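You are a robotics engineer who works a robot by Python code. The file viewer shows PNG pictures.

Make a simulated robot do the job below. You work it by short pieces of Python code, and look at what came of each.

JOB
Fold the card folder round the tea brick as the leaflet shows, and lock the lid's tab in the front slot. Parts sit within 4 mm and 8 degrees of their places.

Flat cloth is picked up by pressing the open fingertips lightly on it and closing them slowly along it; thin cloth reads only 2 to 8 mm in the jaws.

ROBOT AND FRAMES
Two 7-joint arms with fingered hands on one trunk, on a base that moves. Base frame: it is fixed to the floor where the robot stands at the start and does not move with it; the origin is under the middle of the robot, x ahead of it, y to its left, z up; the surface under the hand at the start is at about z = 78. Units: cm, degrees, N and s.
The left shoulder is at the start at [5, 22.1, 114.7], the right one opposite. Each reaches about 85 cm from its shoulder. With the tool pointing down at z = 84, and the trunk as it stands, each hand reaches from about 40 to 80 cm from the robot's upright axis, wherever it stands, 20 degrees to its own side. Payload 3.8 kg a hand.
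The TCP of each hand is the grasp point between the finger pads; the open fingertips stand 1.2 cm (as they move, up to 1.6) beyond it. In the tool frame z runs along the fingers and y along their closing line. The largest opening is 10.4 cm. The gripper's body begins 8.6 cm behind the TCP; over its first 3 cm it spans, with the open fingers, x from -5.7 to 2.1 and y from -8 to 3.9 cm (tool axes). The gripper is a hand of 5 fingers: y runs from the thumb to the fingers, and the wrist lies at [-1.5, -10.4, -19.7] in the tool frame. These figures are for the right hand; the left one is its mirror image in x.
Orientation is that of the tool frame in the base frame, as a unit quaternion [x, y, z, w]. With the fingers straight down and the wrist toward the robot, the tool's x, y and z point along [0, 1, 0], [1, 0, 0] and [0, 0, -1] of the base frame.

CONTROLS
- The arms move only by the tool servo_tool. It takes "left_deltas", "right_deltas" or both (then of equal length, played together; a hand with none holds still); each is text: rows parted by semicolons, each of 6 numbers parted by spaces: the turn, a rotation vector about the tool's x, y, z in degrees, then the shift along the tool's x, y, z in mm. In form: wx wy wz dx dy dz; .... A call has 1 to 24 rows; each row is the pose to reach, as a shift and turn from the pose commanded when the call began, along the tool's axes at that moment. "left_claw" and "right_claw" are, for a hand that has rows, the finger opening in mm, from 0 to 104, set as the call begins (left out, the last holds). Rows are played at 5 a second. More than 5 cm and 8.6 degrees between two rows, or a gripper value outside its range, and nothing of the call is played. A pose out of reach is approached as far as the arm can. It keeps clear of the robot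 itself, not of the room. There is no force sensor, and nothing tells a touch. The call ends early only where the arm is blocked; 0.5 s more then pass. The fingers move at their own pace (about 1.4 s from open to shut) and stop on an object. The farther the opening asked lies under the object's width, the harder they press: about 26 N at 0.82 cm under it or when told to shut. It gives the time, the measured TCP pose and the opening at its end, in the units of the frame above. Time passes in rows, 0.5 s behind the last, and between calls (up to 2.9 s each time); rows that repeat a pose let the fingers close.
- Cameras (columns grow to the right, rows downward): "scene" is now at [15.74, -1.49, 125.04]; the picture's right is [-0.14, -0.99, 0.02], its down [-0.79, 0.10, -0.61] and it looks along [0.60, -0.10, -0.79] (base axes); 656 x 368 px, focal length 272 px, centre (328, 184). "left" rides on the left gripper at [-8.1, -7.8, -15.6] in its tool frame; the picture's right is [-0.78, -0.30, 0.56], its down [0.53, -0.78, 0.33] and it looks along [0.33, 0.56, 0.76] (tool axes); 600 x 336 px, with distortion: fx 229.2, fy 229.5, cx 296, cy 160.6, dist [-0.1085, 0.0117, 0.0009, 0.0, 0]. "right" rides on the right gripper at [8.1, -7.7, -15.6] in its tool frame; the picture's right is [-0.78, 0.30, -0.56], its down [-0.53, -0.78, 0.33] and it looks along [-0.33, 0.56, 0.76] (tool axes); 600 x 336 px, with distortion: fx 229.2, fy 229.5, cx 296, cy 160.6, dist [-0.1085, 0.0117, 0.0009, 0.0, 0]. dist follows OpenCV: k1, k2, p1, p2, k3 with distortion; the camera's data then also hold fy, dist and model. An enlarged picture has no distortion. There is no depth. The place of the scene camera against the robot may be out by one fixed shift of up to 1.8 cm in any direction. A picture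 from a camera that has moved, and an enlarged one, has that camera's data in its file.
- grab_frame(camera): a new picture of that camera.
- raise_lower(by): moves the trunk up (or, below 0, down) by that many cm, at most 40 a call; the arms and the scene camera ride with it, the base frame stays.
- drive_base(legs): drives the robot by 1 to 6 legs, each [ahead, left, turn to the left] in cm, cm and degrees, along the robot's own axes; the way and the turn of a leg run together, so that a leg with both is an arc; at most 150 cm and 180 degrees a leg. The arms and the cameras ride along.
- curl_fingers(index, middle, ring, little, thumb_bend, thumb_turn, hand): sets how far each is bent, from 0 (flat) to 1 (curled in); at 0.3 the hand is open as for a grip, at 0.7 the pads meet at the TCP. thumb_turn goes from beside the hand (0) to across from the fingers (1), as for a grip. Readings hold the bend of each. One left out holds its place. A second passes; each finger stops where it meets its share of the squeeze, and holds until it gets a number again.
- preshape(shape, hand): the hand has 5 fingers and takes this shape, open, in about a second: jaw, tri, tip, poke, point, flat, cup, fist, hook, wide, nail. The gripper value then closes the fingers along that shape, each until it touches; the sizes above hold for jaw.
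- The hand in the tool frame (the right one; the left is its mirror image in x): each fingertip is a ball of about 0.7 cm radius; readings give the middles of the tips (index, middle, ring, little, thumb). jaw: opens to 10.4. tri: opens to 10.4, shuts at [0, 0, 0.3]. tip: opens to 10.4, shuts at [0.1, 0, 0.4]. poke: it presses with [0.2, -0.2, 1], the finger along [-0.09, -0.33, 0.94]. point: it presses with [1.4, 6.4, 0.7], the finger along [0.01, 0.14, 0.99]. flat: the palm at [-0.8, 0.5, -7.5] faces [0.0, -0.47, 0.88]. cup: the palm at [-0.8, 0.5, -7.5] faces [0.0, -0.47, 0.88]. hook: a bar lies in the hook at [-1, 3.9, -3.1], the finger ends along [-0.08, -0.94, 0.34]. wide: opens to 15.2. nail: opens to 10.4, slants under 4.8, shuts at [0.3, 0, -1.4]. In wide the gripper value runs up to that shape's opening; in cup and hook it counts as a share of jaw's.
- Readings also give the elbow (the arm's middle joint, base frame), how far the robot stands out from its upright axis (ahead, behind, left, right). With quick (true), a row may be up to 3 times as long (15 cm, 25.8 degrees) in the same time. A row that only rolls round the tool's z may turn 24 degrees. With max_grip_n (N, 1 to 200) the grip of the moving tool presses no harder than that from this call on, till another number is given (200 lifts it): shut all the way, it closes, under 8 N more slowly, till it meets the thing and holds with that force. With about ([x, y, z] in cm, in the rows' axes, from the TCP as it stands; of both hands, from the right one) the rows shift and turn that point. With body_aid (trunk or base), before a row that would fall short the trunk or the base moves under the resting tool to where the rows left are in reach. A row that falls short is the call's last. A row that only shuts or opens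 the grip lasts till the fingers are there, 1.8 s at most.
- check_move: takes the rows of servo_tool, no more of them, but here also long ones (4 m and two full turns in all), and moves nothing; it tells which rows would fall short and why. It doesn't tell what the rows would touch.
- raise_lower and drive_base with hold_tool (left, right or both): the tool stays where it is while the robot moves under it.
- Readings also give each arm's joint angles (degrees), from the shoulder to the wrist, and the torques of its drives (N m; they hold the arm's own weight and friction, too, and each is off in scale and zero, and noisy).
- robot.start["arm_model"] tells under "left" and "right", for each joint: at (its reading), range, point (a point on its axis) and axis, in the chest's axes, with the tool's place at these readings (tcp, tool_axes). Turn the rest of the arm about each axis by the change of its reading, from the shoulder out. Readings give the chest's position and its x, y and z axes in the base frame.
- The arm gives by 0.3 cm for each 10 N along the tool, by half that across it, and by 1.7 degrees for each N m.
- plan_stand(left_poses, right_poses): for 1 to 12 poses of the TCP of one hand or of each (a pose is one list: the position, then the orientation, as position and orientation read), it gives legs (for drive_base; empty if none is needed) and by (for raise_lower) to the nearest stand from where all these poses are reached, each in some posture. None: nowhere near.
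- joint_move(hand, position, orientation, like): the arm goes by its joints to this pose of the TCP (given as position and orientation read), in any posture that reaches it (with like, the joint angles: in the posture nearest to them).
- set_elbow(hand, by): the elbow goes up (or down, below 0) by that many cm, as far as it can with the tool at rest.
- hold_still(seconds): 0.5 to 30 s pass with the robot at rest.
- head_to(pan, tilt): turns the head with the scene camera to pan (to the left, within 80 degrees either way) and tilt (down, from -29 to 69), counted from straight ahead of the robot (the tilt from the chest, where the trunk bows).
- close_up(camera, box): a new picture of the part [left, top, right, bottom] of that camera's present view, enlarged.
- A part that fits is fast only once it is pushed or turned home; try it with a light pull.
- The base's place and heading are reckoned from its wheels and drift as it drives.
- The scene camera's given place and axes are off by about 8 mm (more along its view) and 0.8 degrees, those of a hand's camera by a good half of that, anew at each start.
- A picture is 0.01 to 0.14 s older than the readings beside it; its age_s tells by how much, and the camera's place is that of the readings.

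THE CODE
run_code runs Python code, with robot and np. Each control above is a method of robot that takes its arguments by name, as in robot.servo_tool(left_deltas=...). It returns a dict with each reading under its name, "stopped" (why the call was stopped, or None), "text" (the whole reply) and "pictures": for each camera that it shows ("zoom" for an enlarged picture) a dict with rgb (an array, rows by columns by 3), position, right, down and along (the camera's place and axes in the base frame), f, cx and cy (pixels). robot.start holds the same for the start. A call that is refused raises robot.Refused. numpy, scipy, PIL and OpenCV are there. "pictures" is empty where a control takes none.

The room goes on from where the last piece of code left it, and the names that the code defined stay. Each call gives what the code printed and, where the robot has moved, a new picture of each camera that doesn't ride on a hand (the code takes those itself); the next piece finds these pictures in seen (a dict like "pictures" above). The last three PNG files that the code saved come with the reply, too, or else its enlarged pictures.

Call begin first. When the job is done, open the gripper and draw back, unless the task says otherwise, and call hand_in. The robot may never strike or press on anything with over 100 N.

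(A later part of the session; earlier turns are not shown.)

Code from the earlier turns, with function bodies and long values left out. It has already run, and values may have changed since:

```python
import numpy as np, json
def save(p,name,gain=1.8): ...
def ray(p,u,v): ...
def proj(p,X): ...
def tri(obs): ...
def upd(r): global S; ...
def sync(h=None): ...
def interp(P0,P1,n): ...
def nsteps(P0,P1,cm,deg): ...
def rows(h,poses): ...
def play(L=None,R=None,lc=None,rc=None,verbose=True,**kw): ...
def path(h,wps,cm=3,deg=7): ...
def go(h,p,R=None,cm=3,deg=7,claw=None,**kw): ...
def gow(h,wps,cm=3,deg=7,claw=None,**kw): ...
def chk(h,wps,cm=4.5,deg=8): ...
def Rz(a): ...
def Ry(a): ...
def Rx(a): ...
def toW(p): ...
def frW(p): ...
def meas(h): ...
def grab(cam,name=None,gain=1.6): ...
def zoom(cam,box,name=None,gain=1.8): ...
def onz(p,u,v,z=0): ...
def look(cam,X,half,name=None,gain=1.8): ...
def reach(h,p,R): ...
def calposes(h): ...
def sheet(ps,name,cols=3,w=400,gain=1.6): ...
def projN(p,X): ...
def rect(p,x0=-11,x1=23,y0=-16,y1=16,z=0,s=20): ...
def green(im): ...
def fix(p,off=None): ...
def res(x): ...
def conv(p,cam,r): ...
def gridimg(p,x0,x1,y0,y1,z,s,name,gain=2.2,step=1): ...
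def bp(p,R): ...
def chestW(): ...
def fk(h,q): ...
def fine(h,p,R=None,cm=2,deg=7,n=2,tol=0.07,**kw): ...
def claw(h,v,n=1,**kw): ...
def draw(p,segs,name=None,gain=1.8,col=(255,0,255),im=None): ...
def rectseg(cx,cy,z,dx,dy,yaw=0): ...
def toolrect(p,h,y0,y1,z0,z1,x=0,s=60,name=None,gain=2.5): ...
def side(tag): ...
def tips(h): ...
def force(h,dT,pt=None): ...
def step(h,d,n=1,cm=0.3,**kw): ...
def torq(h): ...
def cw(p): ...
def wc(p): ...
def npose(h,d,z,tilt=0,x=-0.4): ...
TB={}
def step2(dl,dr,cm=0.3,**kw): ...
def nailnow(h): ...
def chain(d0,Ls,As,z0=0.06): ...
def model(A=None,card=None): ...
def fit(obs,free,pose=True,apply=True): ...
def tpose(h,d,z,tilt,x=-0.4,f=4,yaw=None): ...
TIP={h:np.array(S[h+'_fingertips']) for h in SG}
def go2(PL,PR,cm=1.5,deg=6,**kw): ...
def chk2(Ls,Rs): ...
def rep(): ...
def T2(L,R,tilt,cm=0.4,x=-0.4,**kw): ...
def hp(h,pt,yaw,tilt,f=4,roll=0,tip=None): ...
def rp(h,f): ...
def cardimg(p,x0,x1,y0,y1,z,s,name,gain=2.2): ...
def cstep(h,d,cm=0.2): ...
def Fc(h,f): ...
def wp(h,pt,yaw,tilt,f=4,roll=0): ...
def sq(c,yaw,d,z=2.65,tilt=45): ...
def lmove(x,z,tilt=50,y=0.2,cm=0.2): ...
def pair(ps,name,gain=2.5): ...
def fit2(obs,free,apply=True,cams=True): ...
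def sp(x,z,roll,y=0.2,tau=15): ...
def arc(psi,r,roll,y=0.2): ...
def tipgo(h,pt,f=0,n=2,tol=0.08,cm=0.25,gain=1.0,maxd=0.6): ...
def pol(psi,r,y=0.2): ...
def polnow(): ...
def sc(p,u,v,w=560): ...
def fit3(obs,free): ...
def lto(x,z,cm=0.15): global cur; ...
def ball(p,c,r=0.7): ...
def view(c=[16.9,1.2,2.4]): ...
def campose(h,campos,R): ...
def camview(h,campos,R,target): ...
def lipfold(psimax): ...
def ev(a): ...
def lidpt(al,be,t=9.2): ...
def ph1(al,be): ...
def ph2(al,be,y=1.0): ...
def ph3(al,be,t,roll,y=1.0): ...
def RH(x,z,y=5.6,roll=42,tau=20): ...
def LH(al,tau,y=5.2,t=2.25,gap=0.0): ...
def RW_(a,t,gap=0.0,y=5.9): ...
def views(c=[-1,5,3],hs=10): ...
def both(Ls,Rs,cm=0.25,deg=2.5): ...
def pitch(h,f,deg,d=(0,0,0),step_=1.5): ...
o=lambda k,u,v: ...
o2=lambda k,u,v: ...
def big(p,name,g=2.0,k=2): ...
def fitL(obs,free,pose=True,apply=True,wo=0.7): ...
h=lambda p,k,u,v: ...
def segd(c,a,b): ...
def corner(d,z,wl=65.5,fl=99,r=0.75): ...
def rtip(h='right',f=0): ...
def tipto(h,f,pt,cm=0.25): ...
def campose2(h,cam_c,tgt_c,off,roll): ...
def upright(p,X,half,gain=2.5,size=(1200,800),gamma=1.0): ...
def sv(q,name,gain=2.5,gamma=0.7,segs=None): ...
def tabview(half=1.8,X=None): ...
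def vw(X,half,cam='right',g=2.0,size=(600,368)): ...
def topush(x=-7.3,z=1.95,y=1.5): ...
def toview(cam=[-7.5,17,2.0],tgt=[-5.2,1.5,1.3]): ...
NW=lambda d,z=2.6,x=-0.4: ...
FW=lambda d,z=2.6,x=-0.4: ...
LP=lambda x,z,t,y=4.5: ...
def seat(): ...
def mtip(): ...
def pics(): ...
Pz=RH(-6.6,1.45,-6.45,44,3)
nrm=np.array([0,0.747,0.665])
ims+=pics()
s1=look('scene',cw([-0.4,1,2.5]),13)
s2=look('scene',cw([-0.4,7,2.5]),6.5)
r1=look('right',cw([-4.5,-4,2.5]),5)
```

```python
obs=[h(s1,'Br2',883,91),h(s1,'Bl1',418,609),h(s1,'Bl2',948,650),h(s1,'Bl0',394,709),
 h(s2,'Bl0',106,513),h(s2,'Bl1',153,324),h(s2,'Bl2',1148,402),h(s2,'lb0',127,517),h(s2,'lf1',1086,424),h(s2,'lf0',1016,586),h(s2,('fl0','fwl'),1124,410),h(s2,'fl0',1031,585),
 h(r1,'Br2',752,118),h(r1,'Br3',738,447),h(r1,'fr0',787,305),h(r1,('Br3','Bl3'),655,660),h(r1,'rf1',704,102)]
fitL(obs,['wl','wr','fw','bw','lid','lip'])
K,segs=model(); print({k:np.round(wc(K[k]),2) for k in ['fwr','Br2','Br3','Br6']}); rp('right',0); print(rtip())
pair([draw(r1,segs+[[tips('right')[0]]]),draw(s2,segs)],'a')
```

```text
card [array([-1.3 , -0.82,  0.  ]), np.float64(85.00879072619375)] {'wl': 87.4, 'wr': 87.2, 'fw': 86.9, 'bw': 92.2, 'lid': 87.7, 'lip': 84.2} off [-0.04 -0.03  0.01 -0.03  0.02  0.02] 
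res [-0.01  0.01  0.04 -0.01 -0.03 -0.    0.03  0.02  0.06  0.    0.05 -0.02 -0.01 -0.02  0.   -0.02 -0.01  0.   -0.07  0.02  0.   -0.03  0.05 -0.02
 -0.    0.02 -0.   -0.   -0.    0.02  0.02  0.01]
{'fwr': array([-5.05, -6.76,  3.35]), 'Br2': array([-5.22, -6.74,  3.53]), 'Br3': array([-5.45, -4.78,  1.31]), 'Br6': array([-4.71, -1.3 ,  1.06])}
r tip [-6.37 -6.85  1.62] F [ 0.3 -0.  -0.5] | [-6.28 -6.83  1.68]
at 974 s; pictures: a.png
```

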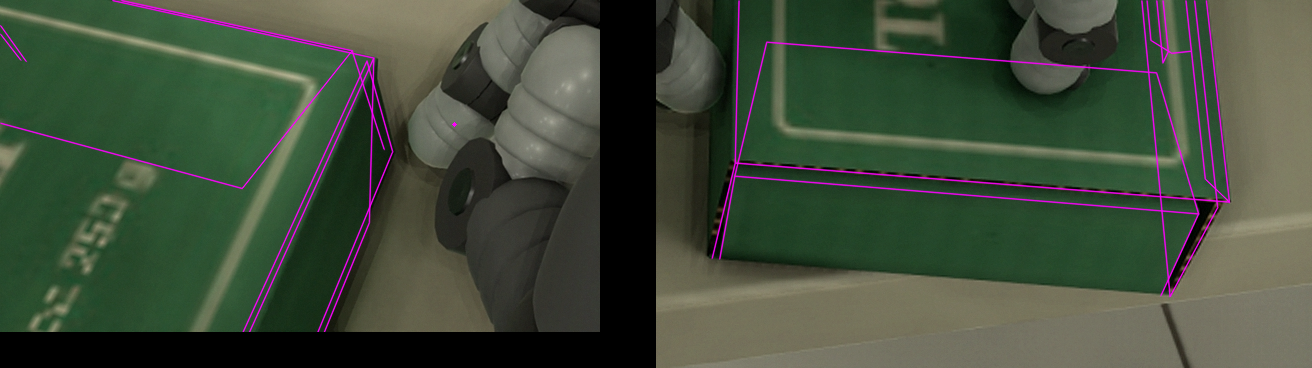

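```python
cstep('right',[-1.5,0,1.5],0.7)
go('right',*RH(-12,6,-2,38,20),cm=2,deg=6,verbose=False)
def toview2(cam=[-7.5,17,2.0],tgt=[-5.2,1.5,1.3]):
    P,R=campose2('right',np.array(cam,float),tgt,38,35)
    go('right',cw([-14,3,9]),cm=2.5,verbose=False); go('right',P+[0,0,1],R,cm=2,deg=7,verbose=False); go('right',P,R,verbose=False)
toview2()
def tabzoom(name='a'):
    X=cw([-5.05,1.7,1.45]); r3=look('right',X,2.0); q=upright(r3,X,0.9); sv(q,name,4,0.5); return q
q=tabzoom(); pair([tabview(),vw([-4.5,6,2.3],3.5)],'b'); print(wc(q['position']))
```

```text
[-7.49 17.14  2.1 ]
at 981 s; pictures: scene, a.png, b.png
```

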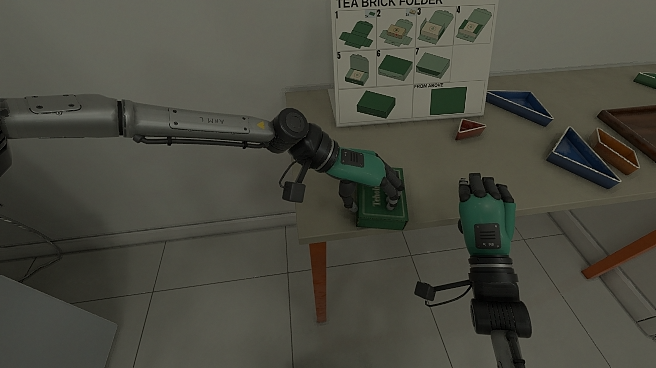

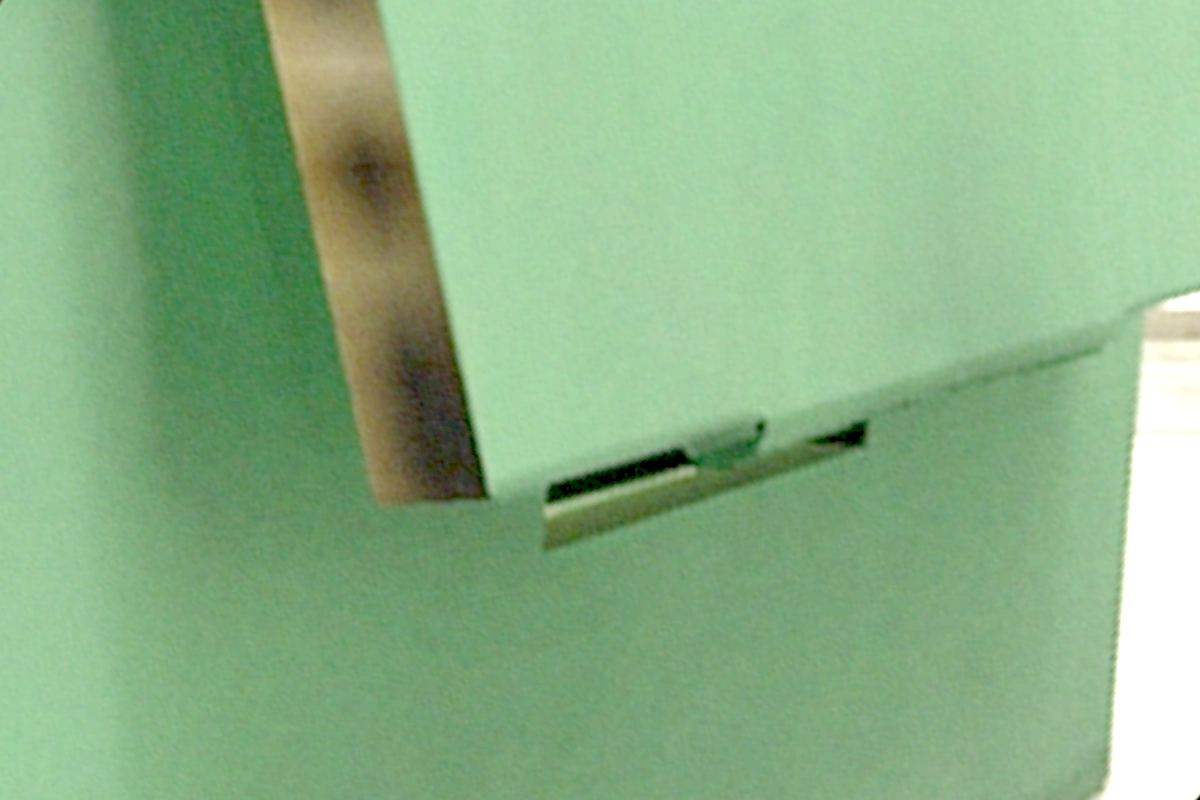

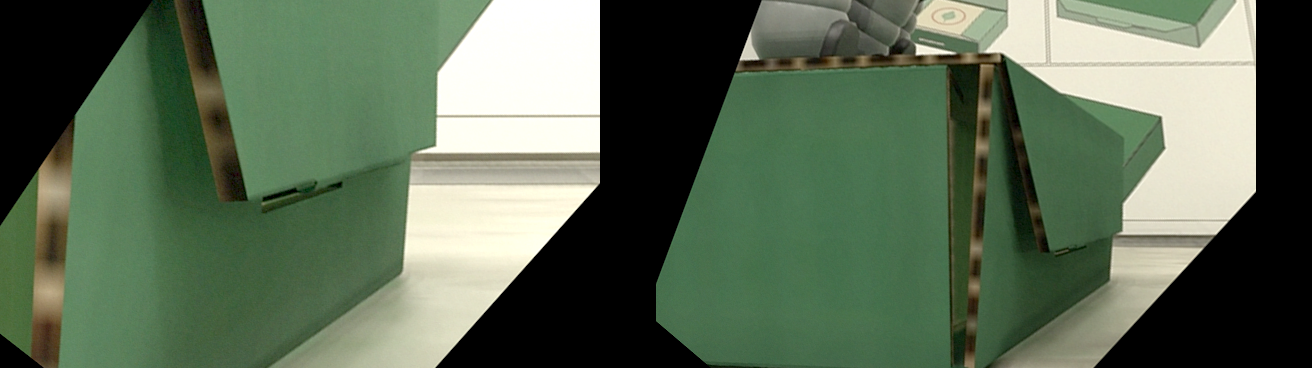

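```python
pitch('left',4,1.5,step_=0.8); rp('left',0); print()
go('right',*RH(-13,8,-2,38,20),cm=2.5,deg=7,verbose=False); go('right',*RH(-8,2.5,-6.2,44,3),cm=1.5,deg=5,verbose=False)
fine('right',*RH(-6.4,1.25,-6.15,44,3),cm=0.5); TB['right']=torq('right'); rp('right',0); print()
def mgo(pt,cm=0.08,n=2,tol=0.05):
    for i in range(n):
        e=np.array(pt)-wc(meas('right')[0]+meas('right')[1].apply(TIP['right'][0]))
        if np.abs(e).max()<tol: break
        cstep('right',e*(0.85 if i==0 else 0.7),cm)
    rp('right',0); print()
def rview(): return look('right',cw([-5.3,-5.3,2]),2.6)
mgo([-5.87,-6.15,1.25]); ims=[rview()]
cstep('right',[0,0.3,0.05],0.08); rp('right',0); print(); ims.append(rview())
cstep('right',[0,0.15,0.08],0.05); rp('right',0); print(); ims.append(rview())
cstep('right',[0,0.11,0.1],0.05); rp('right',0); print(); ims.append(rview())
pair(ims,'a',2.5)
```

```text
l tip [-1.94  4.28  4.23] F [-0.7  1.2  7.3] | 
right at [ 4.27 -8.13  1.3 ] err [0.02 0.04 0.04] rot 0.3 open 0.0
r tip [-6.44 -6.27  1.29] F [0. 0. 0.] | 
r tip [-5.98 -6.29  1.34] F [-0.4  0.2 -0. ] | 
r tip [-6.02 -5.88  1.34] F [ 1.  -1.2 -0.7] | 
r tip [-6.01 -5.87  1.41] F [ 1.4 -1.5 -0.8] | 
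r tip [-5.95 -5.65  1.47] F [ 0.6 -0.8 -0.2] |
at 993 s; pictures: scene, a.png
```

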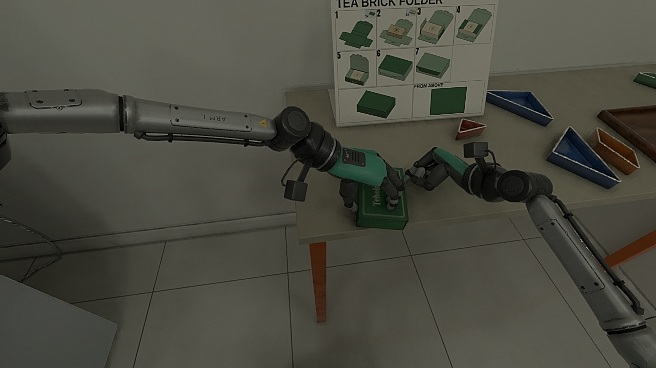

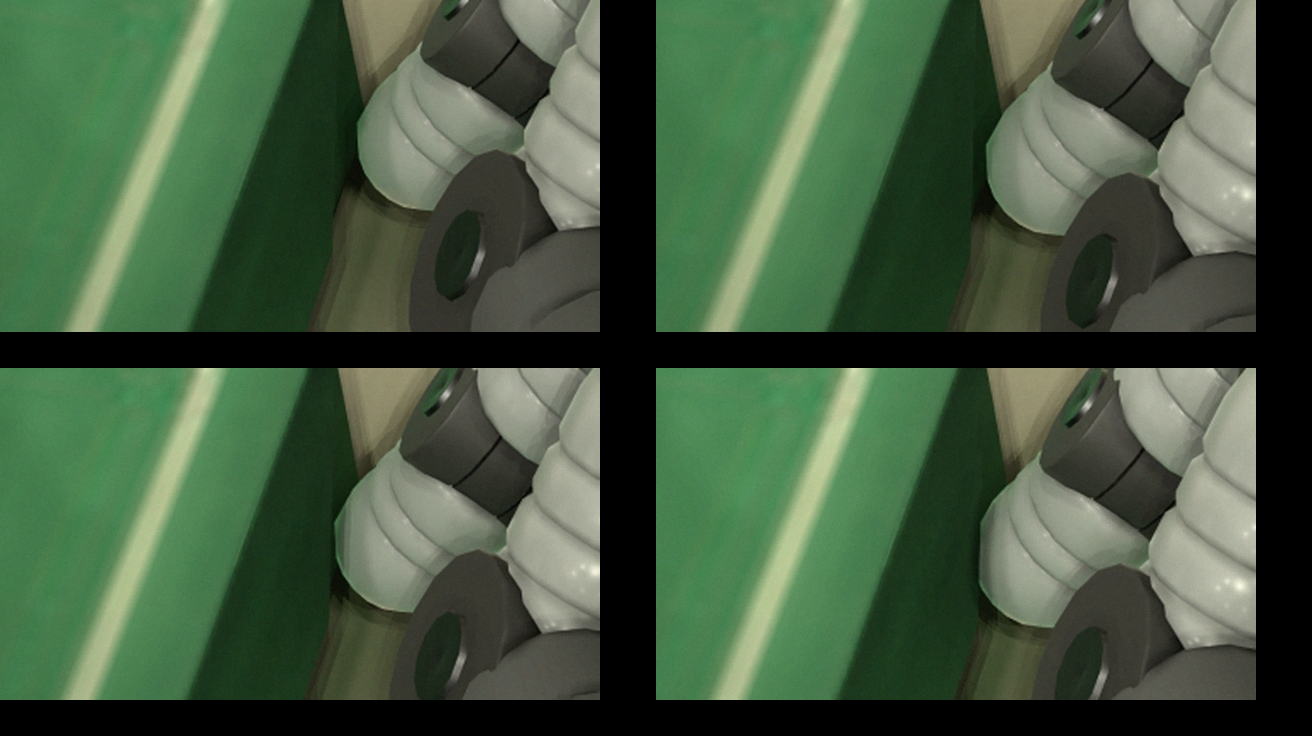

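```python
cstep('right',-nrm*0.3,0.1); cstep('right',[0.17,0,0],0.06); rp('right',0); print(); ims=[rview()]
for i in range(3):
    cstep('right',nrm*(0.22 if i==0 else 0.13),0.05); rp('right',0); rp('left',0); print(); ims.append(rview())
    if Fc('right',0)[1]<-3: break
pair(ims,'a',2.5)
```

```text
r tip [-5.84 -5.89  1.31] F [ 0.4 -0.4 -0.4] | 
r tip [-5.85 -5.76  1.43] F [ 0.9 -0.9 -0.5] | l tip [-1.91  4.43  4.29] F [-0.8  1.7  7. ] | 
r tip [-5.84 -5.69  1.43] F [-0.7  0.1 -0.1] | l tip [-1.91  4.43  4.29] F [-1.   1.8  6.7] | 
r tip [-5.78 -5.68  1.49] F [-0.6 -1.3 -0.7] | l tip [-1.91  4.43  4.3 ] F [-0.7  2.   7.1] |
at 999 s; pictures: scene, a.png
```

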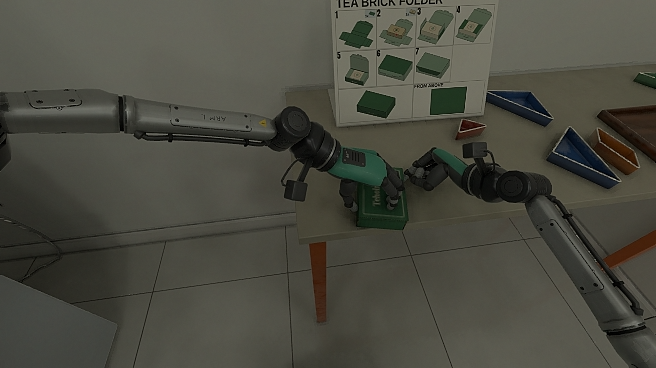

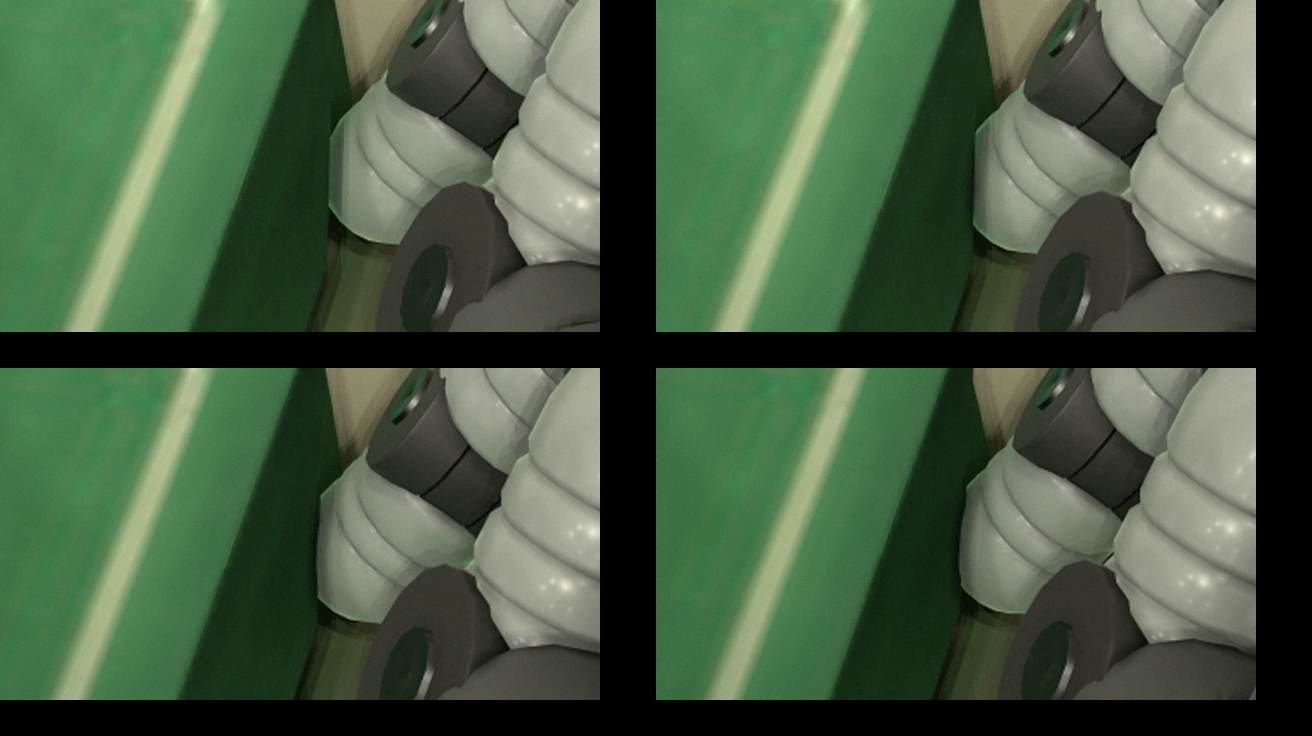

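```python
ims=[]
for i in range(4):
    cstep('right',nrm*(0.1 if i<2 else 0.04)+[-0.12,0,0],0.05); rp('right',0); print(); ims.append(rview())
    if Fc('right',0)[1]<-4: break
pair(ims,'a',2.5)
```

```text
r tip [-5.88 -5.66  1.58] F [-0.1 -2.  -1.5] | 
r tip [-6.02 -5.18  1.83] F [-0.4 -0.3  0.1] | 
r tip [-6.25 -5.32  1.73] F [ 0.8 -1.4 -0.9] | 
r tip [-6.28 -5.26  1.72] F [ 0.1 -0.3  0.3] |
at 1003 s; pictures: scene, a.png
```

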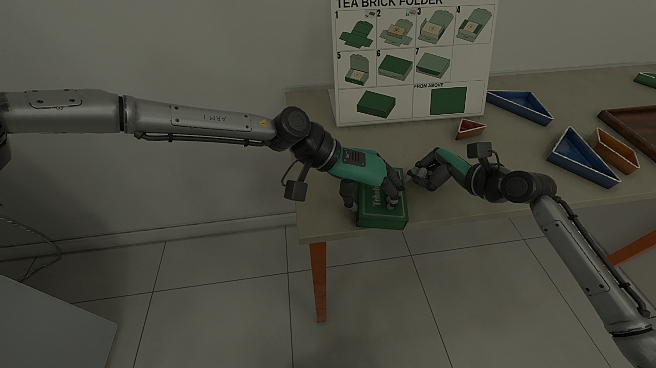

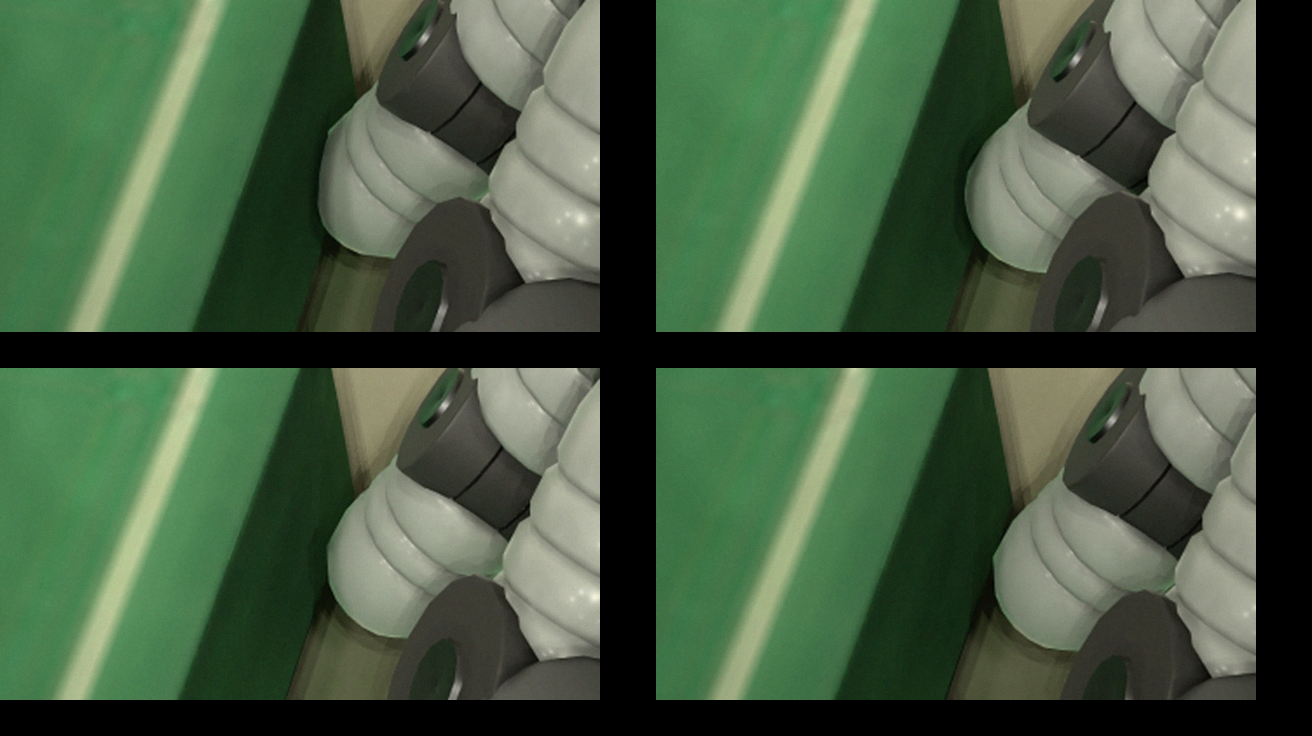

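```python
cstep('right',[-0.1,-0.6,-0.45],0.2); mgo([-6.05,-5.92,1.27],n=3); ims=[rview()]
for i in range(4):
    cstep('right',[0.12,0,0],0.06); rp('right',0); print()
    if Fc('right',0)[0]<-2.5 or mtip()[0]>-5.62: break
ims.append(rview()); ims.append(look('scene',cw([-4.5,6.8,2]),3.0))
pair(ims,'a',2.5)
```

```text
r tip [-6.21 -6.    1.28] F [-0.  -0.5 -0.4] | 
r tip [-6.   -5.93  1.29] F [-0.  -0.3 -0.1] | 
r tip [-5.93 -5.94  1.26] F [ 0.5 -0.4 -0.1] | 
r tip [-5.79 -5.78  1.43] F [-1.  -0.3 -0.2] | 
r tip [-5.65 -5.99  1.3 ] F [-1.9  0.5  0.3] |
at 1009 s; pictures: scene, a.png
```

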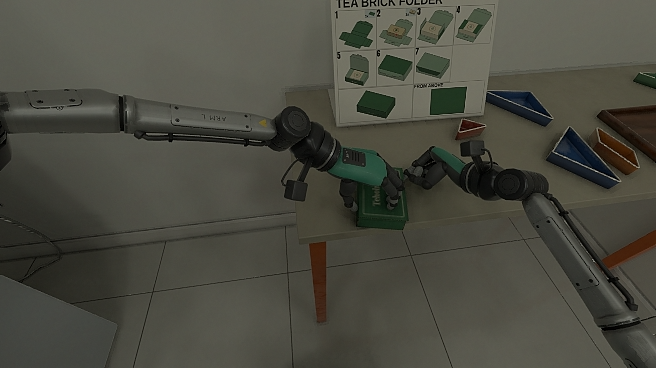

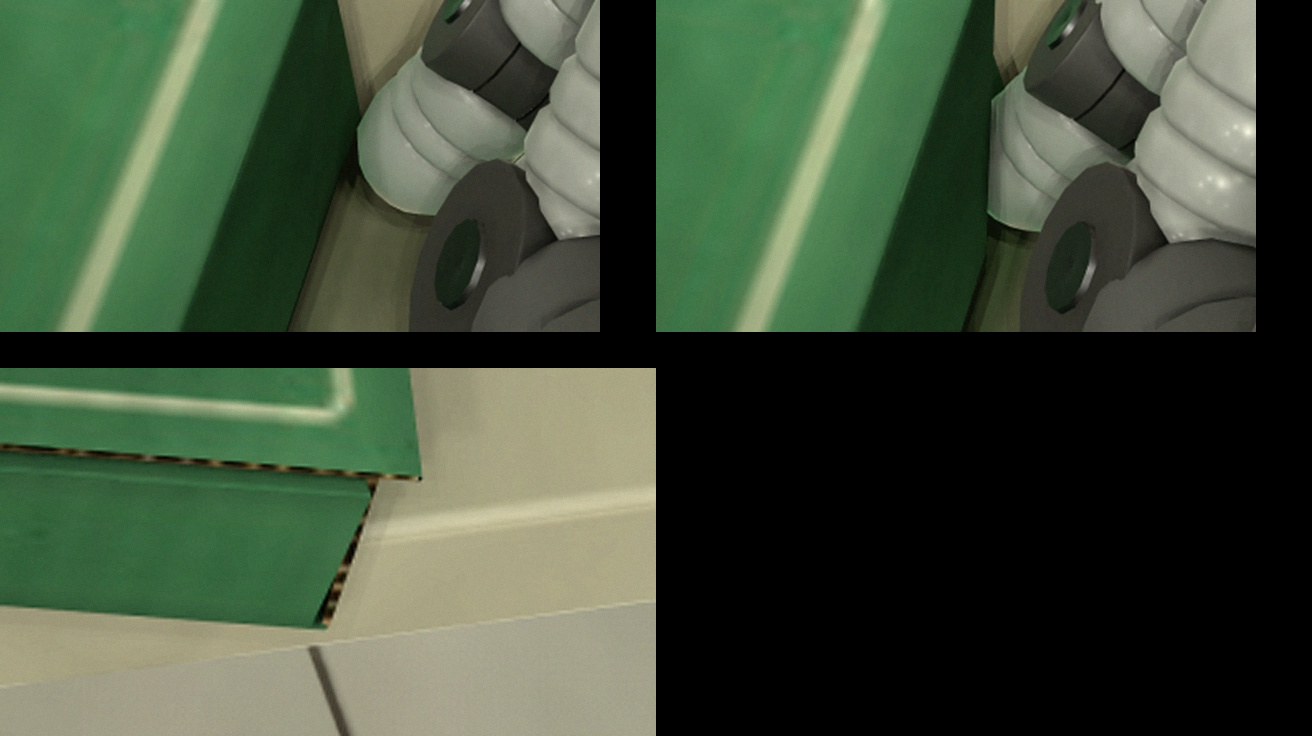

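```python
ims=[]
for d in (nrm*0.25+[-0.02,0,0],nrm*0.17+[-0.02,0,0]):
    cstep('right',d,0.06); rp('right',0); print(); ims.append(rview())
    if Fc('right',0)[1]<-3.5: break
for i in range(2):
    cstep('right',nrm*0.05+[-0.13,0,0],0.05); rp('right',0); print(); ims.append(rview())
pair(ims,'a',2.5)
```

```text
r tip [-5.57 -5.88  1.61] F [ 0.3 -1.3 -0.7] | 
r tip [-5.59 -5.92  1.58] F [ 0.3 -1.2 -1. ] | 
r tip [-5.7  -5.72  1.71] F [ 0.  -3.3 -1.4] | 
r tip [-5.86 -5.67  1.51] F [-0.1  0.3 -0.2] |
at 1013 s; pictures: scene, a.png
```

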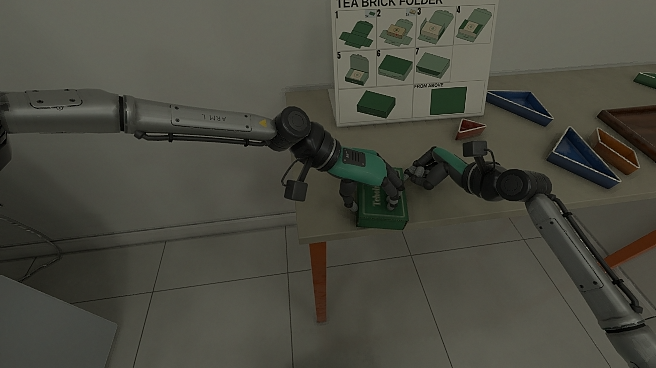

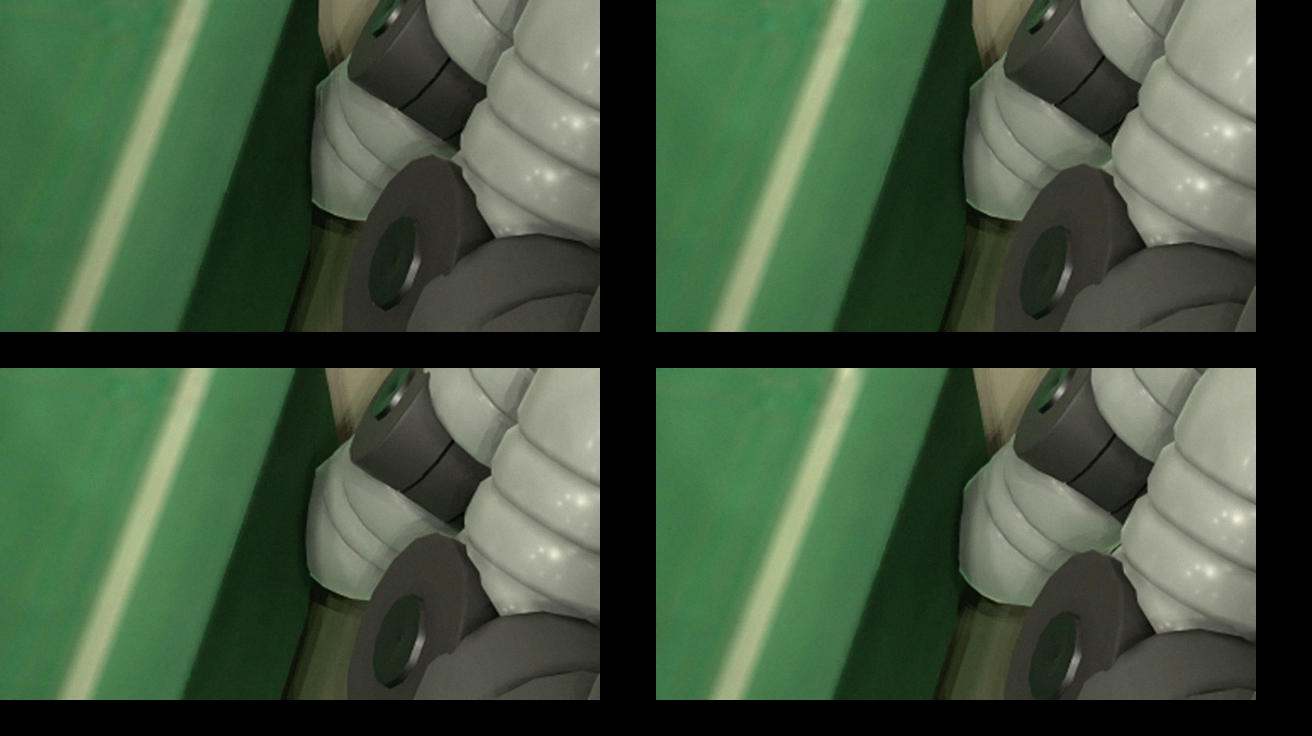

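```python
cstep('right',[-0.6,-0.2,0],0.15); cstep('right',[-1.5,0,1.5],0.7)
go('right',*RH(-12,6,-2,38,20),cm=2,deg=6,verbose=False); toview2()
ims=[tabview()]
for d in (-4,-2,-1.5):
    pitch('left',4,d,step_=0.8); upd(robot.hold_still(seconds=0.5)); rp('left',0); print(); ims.append(vw([-3.5,4.5,2.8],3.5))
ims.append(tabview()); pair(ims,'a'); rp('left',4)
```

```text
l tip [-1.88  4.36  4.47] F [-0.4  1.2  0.4] | 
l tip [-1.73  4.56  4.7 ] F [-0.1  0.8  0.3] | 
l tip [-1.67  4.54  4.82] F [-1.1  0.9  0. ] | 
l tip [4.98 4.11 2.36] F [-1.2  0.9 -0.2] |
at 1026 s; pictures: scene, a.png
```

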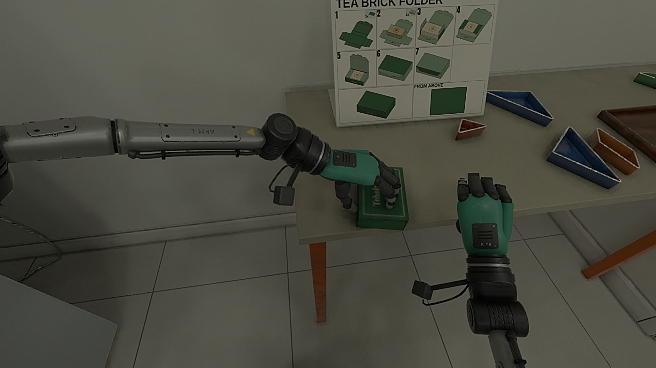

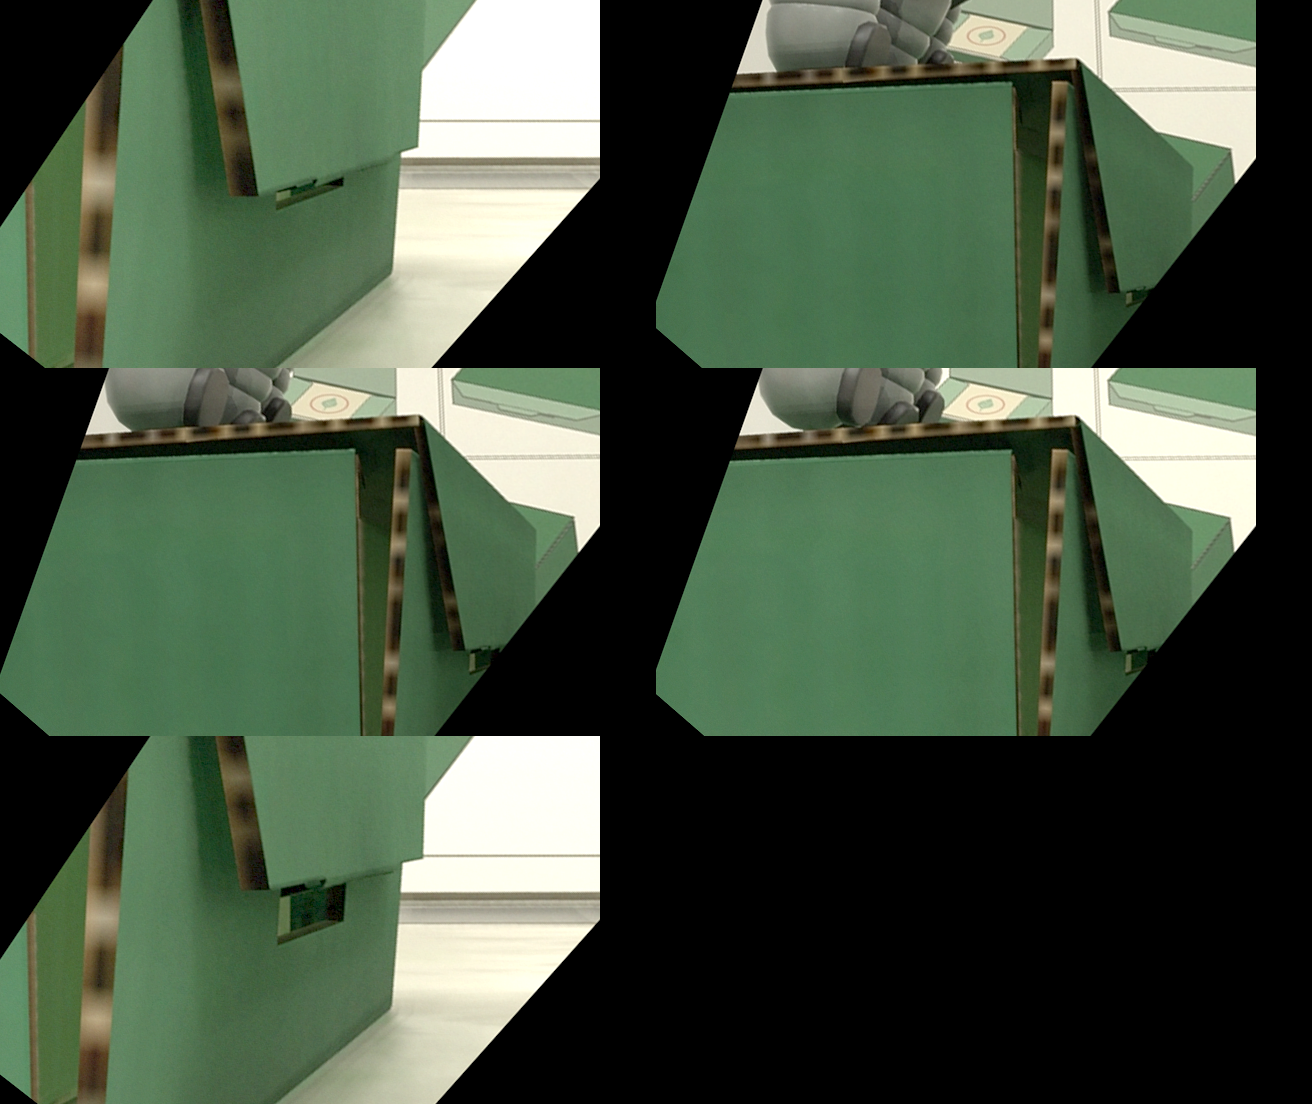

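```python
X=cw([-5.05,1.7,1.55]); r3=look('right',X,2.0); q=upright(r3,X,0.7); sv(q,'a',4,0.5); print(wc(q['position']))
```

```text
[-7.23 17.01  2.03]
at 1026 s; pictures: a.png
```

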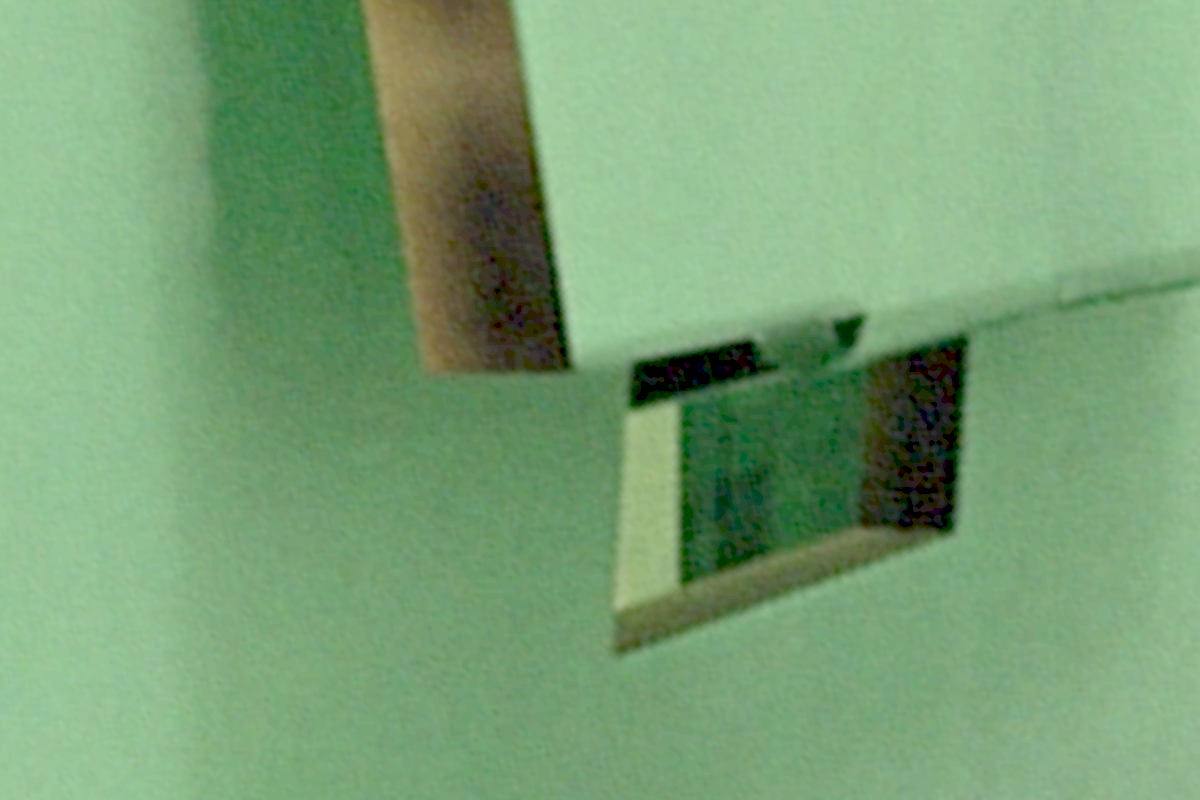

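```python
topush(x=-6.4,z=1.7,y=6.3); TB['right']=torq('right')
def nview(): return [look('right',cw([-5.3,5.6,2.4]),2.6), look('scene',cw([-4.5,6.8,2]),3.0)]
mgo([-6.1,6.3,1.7]); ims=nview()
for i in range(6):
    cstep('right',[0.12,0,0],0.06); rp('right',0); print()
    if Fc('right',0)[0]<-3 or mtip()[0]>-5.5: break
ims+=nview()
cstep('right',[-0.6,0,0],0.06); rp('right',0); ims+=nview(); pair(ims,'a',2.3)
```

```text
right at [-8.2  -6.99  1.77] err [0.05 0.07 0.02] rot 0.3 open 0.0
r tip [-6.22  6.19  1.69] F [-0.6  1.7  1.2] | 
r tip [-6.05  6.01  1.71] F [-0.2  0.4  0.4] | 
r tip [-6.04  6.06  1.63] F [-0.4  1.4  0.7] | 
r tip [-5.82  6.2   1.73] F [-1.3  1.1  0.3] | 
r tip [-5.54  6.31  1.73] F [-1.5  0.7  0.7] | 
r tip [-5.56  6.34  1.51] F [-1.5  1.5  1.4] | 
r tip [-5.52  6.33  1.6 ] F [-3.1  3.   1.8] | 
r tip [-5.99  6.31  1.71] F [-1.2  1.8  1.2] |
at 1041 s; pictures: scene, a.png
```

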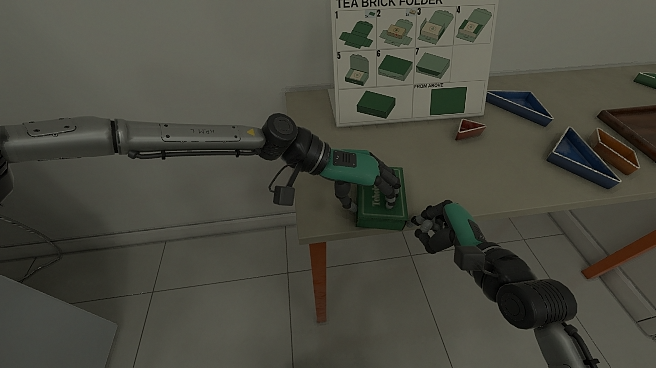

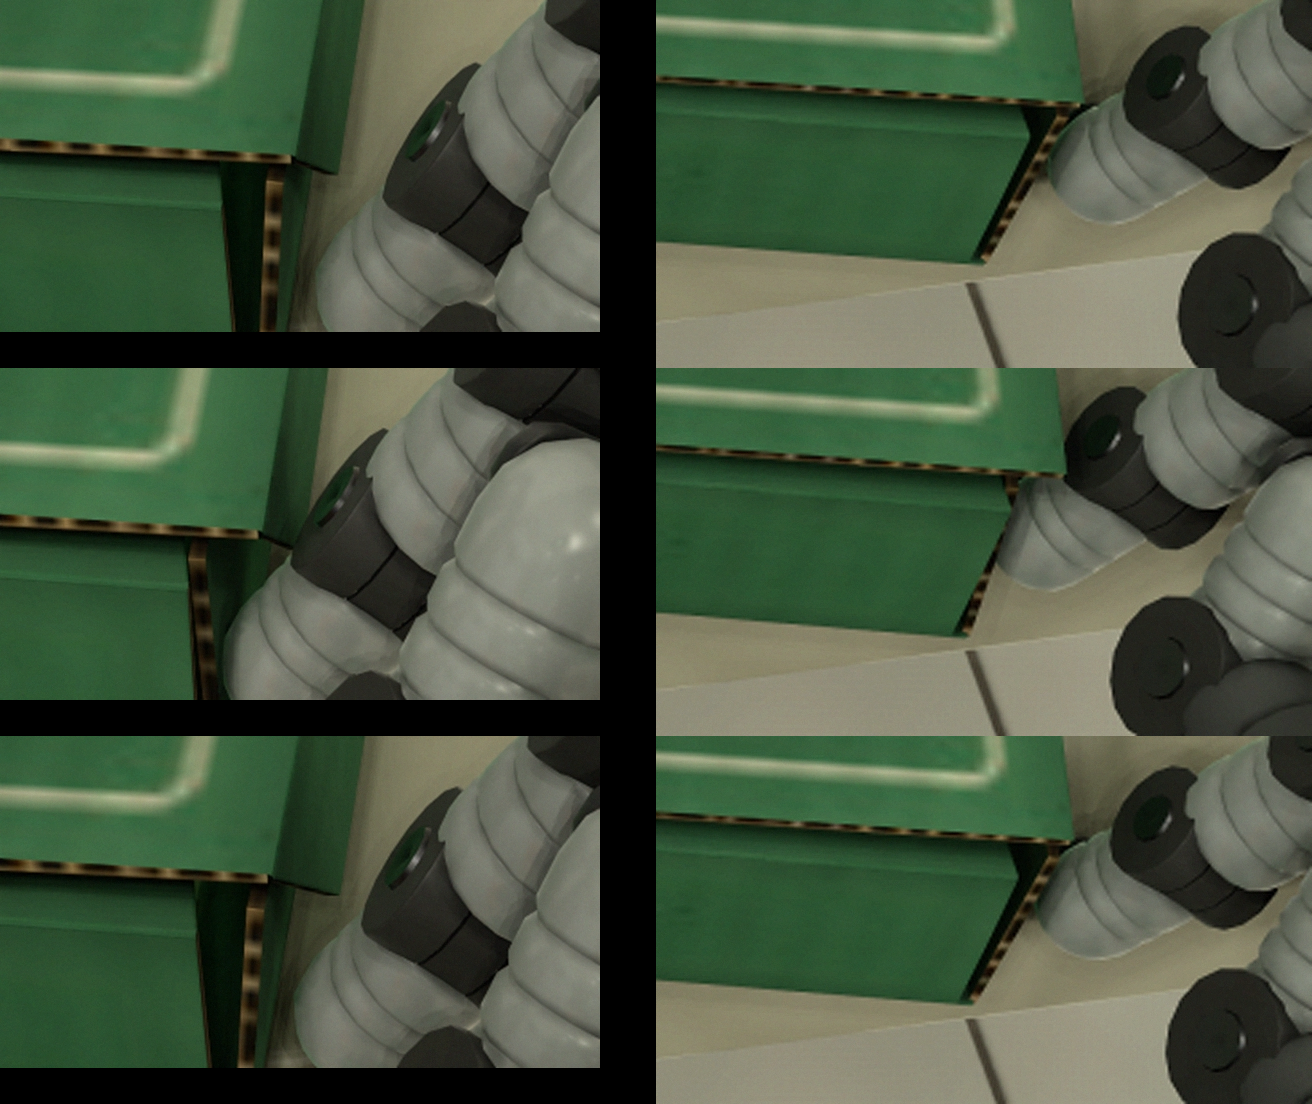

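```python
cstep('right',[-0.3,0,0],0.1)
pitch('left',4,6.5,step_=0.8); rp('left',0); print()
ims=nview()
for i in range(8):
    cstep('right',[0.3 if i==0 else 0.11,0,0],0.06); rp('right',0); print()
    if Fc('right',0)[0]<-3.3 or mtip()[0]>-5.42: break
ims+=nview(); rp('left',0)
cstep('right',[-0.7,0,0],0.08); ims+=nview(); pair(ims,'b',2.3)
cstep('right',[-1.2,0,0.3],0.4); sync('right'); toview(); q=tabzoom('a'); print(wc(q['position']))
```

```text
l tip [-2.01  4.54  4.39] F [0.6 1.8 6.3] | 
r tip [-5.94  6.39  1.79] F [-1.4  2.4  1.7] | 
r tip [-5.87  6.4   1.64] F [-0.4  0.9  0.3] | 
r tip [-5.83  6.33  1.87] F [ 0.  -0.4 -0. ] | 
r tip [-5.79  6.19  1.86] F [-0.8  0.3  0.1] | 
r tip [-5.73  6.3   1.78] F [-1.3  0.5  0.4] | 
r tip [-5.46  6.27  1.82] F [-2.6  1.2  0.9] | 
r tip [-5.49  6.3   1.82] F [-3.3  0.2  0.2] | 
r tip [-5.55  6.35  1.82] F [-5.5  1.4  0.6] | 
l tip [-2.01  4.53  4.39] F [1.4 1.1 4.8] | [-7.59 16.92  2.08]
at 1061 s; pictures: scene, b.png, a.png
```

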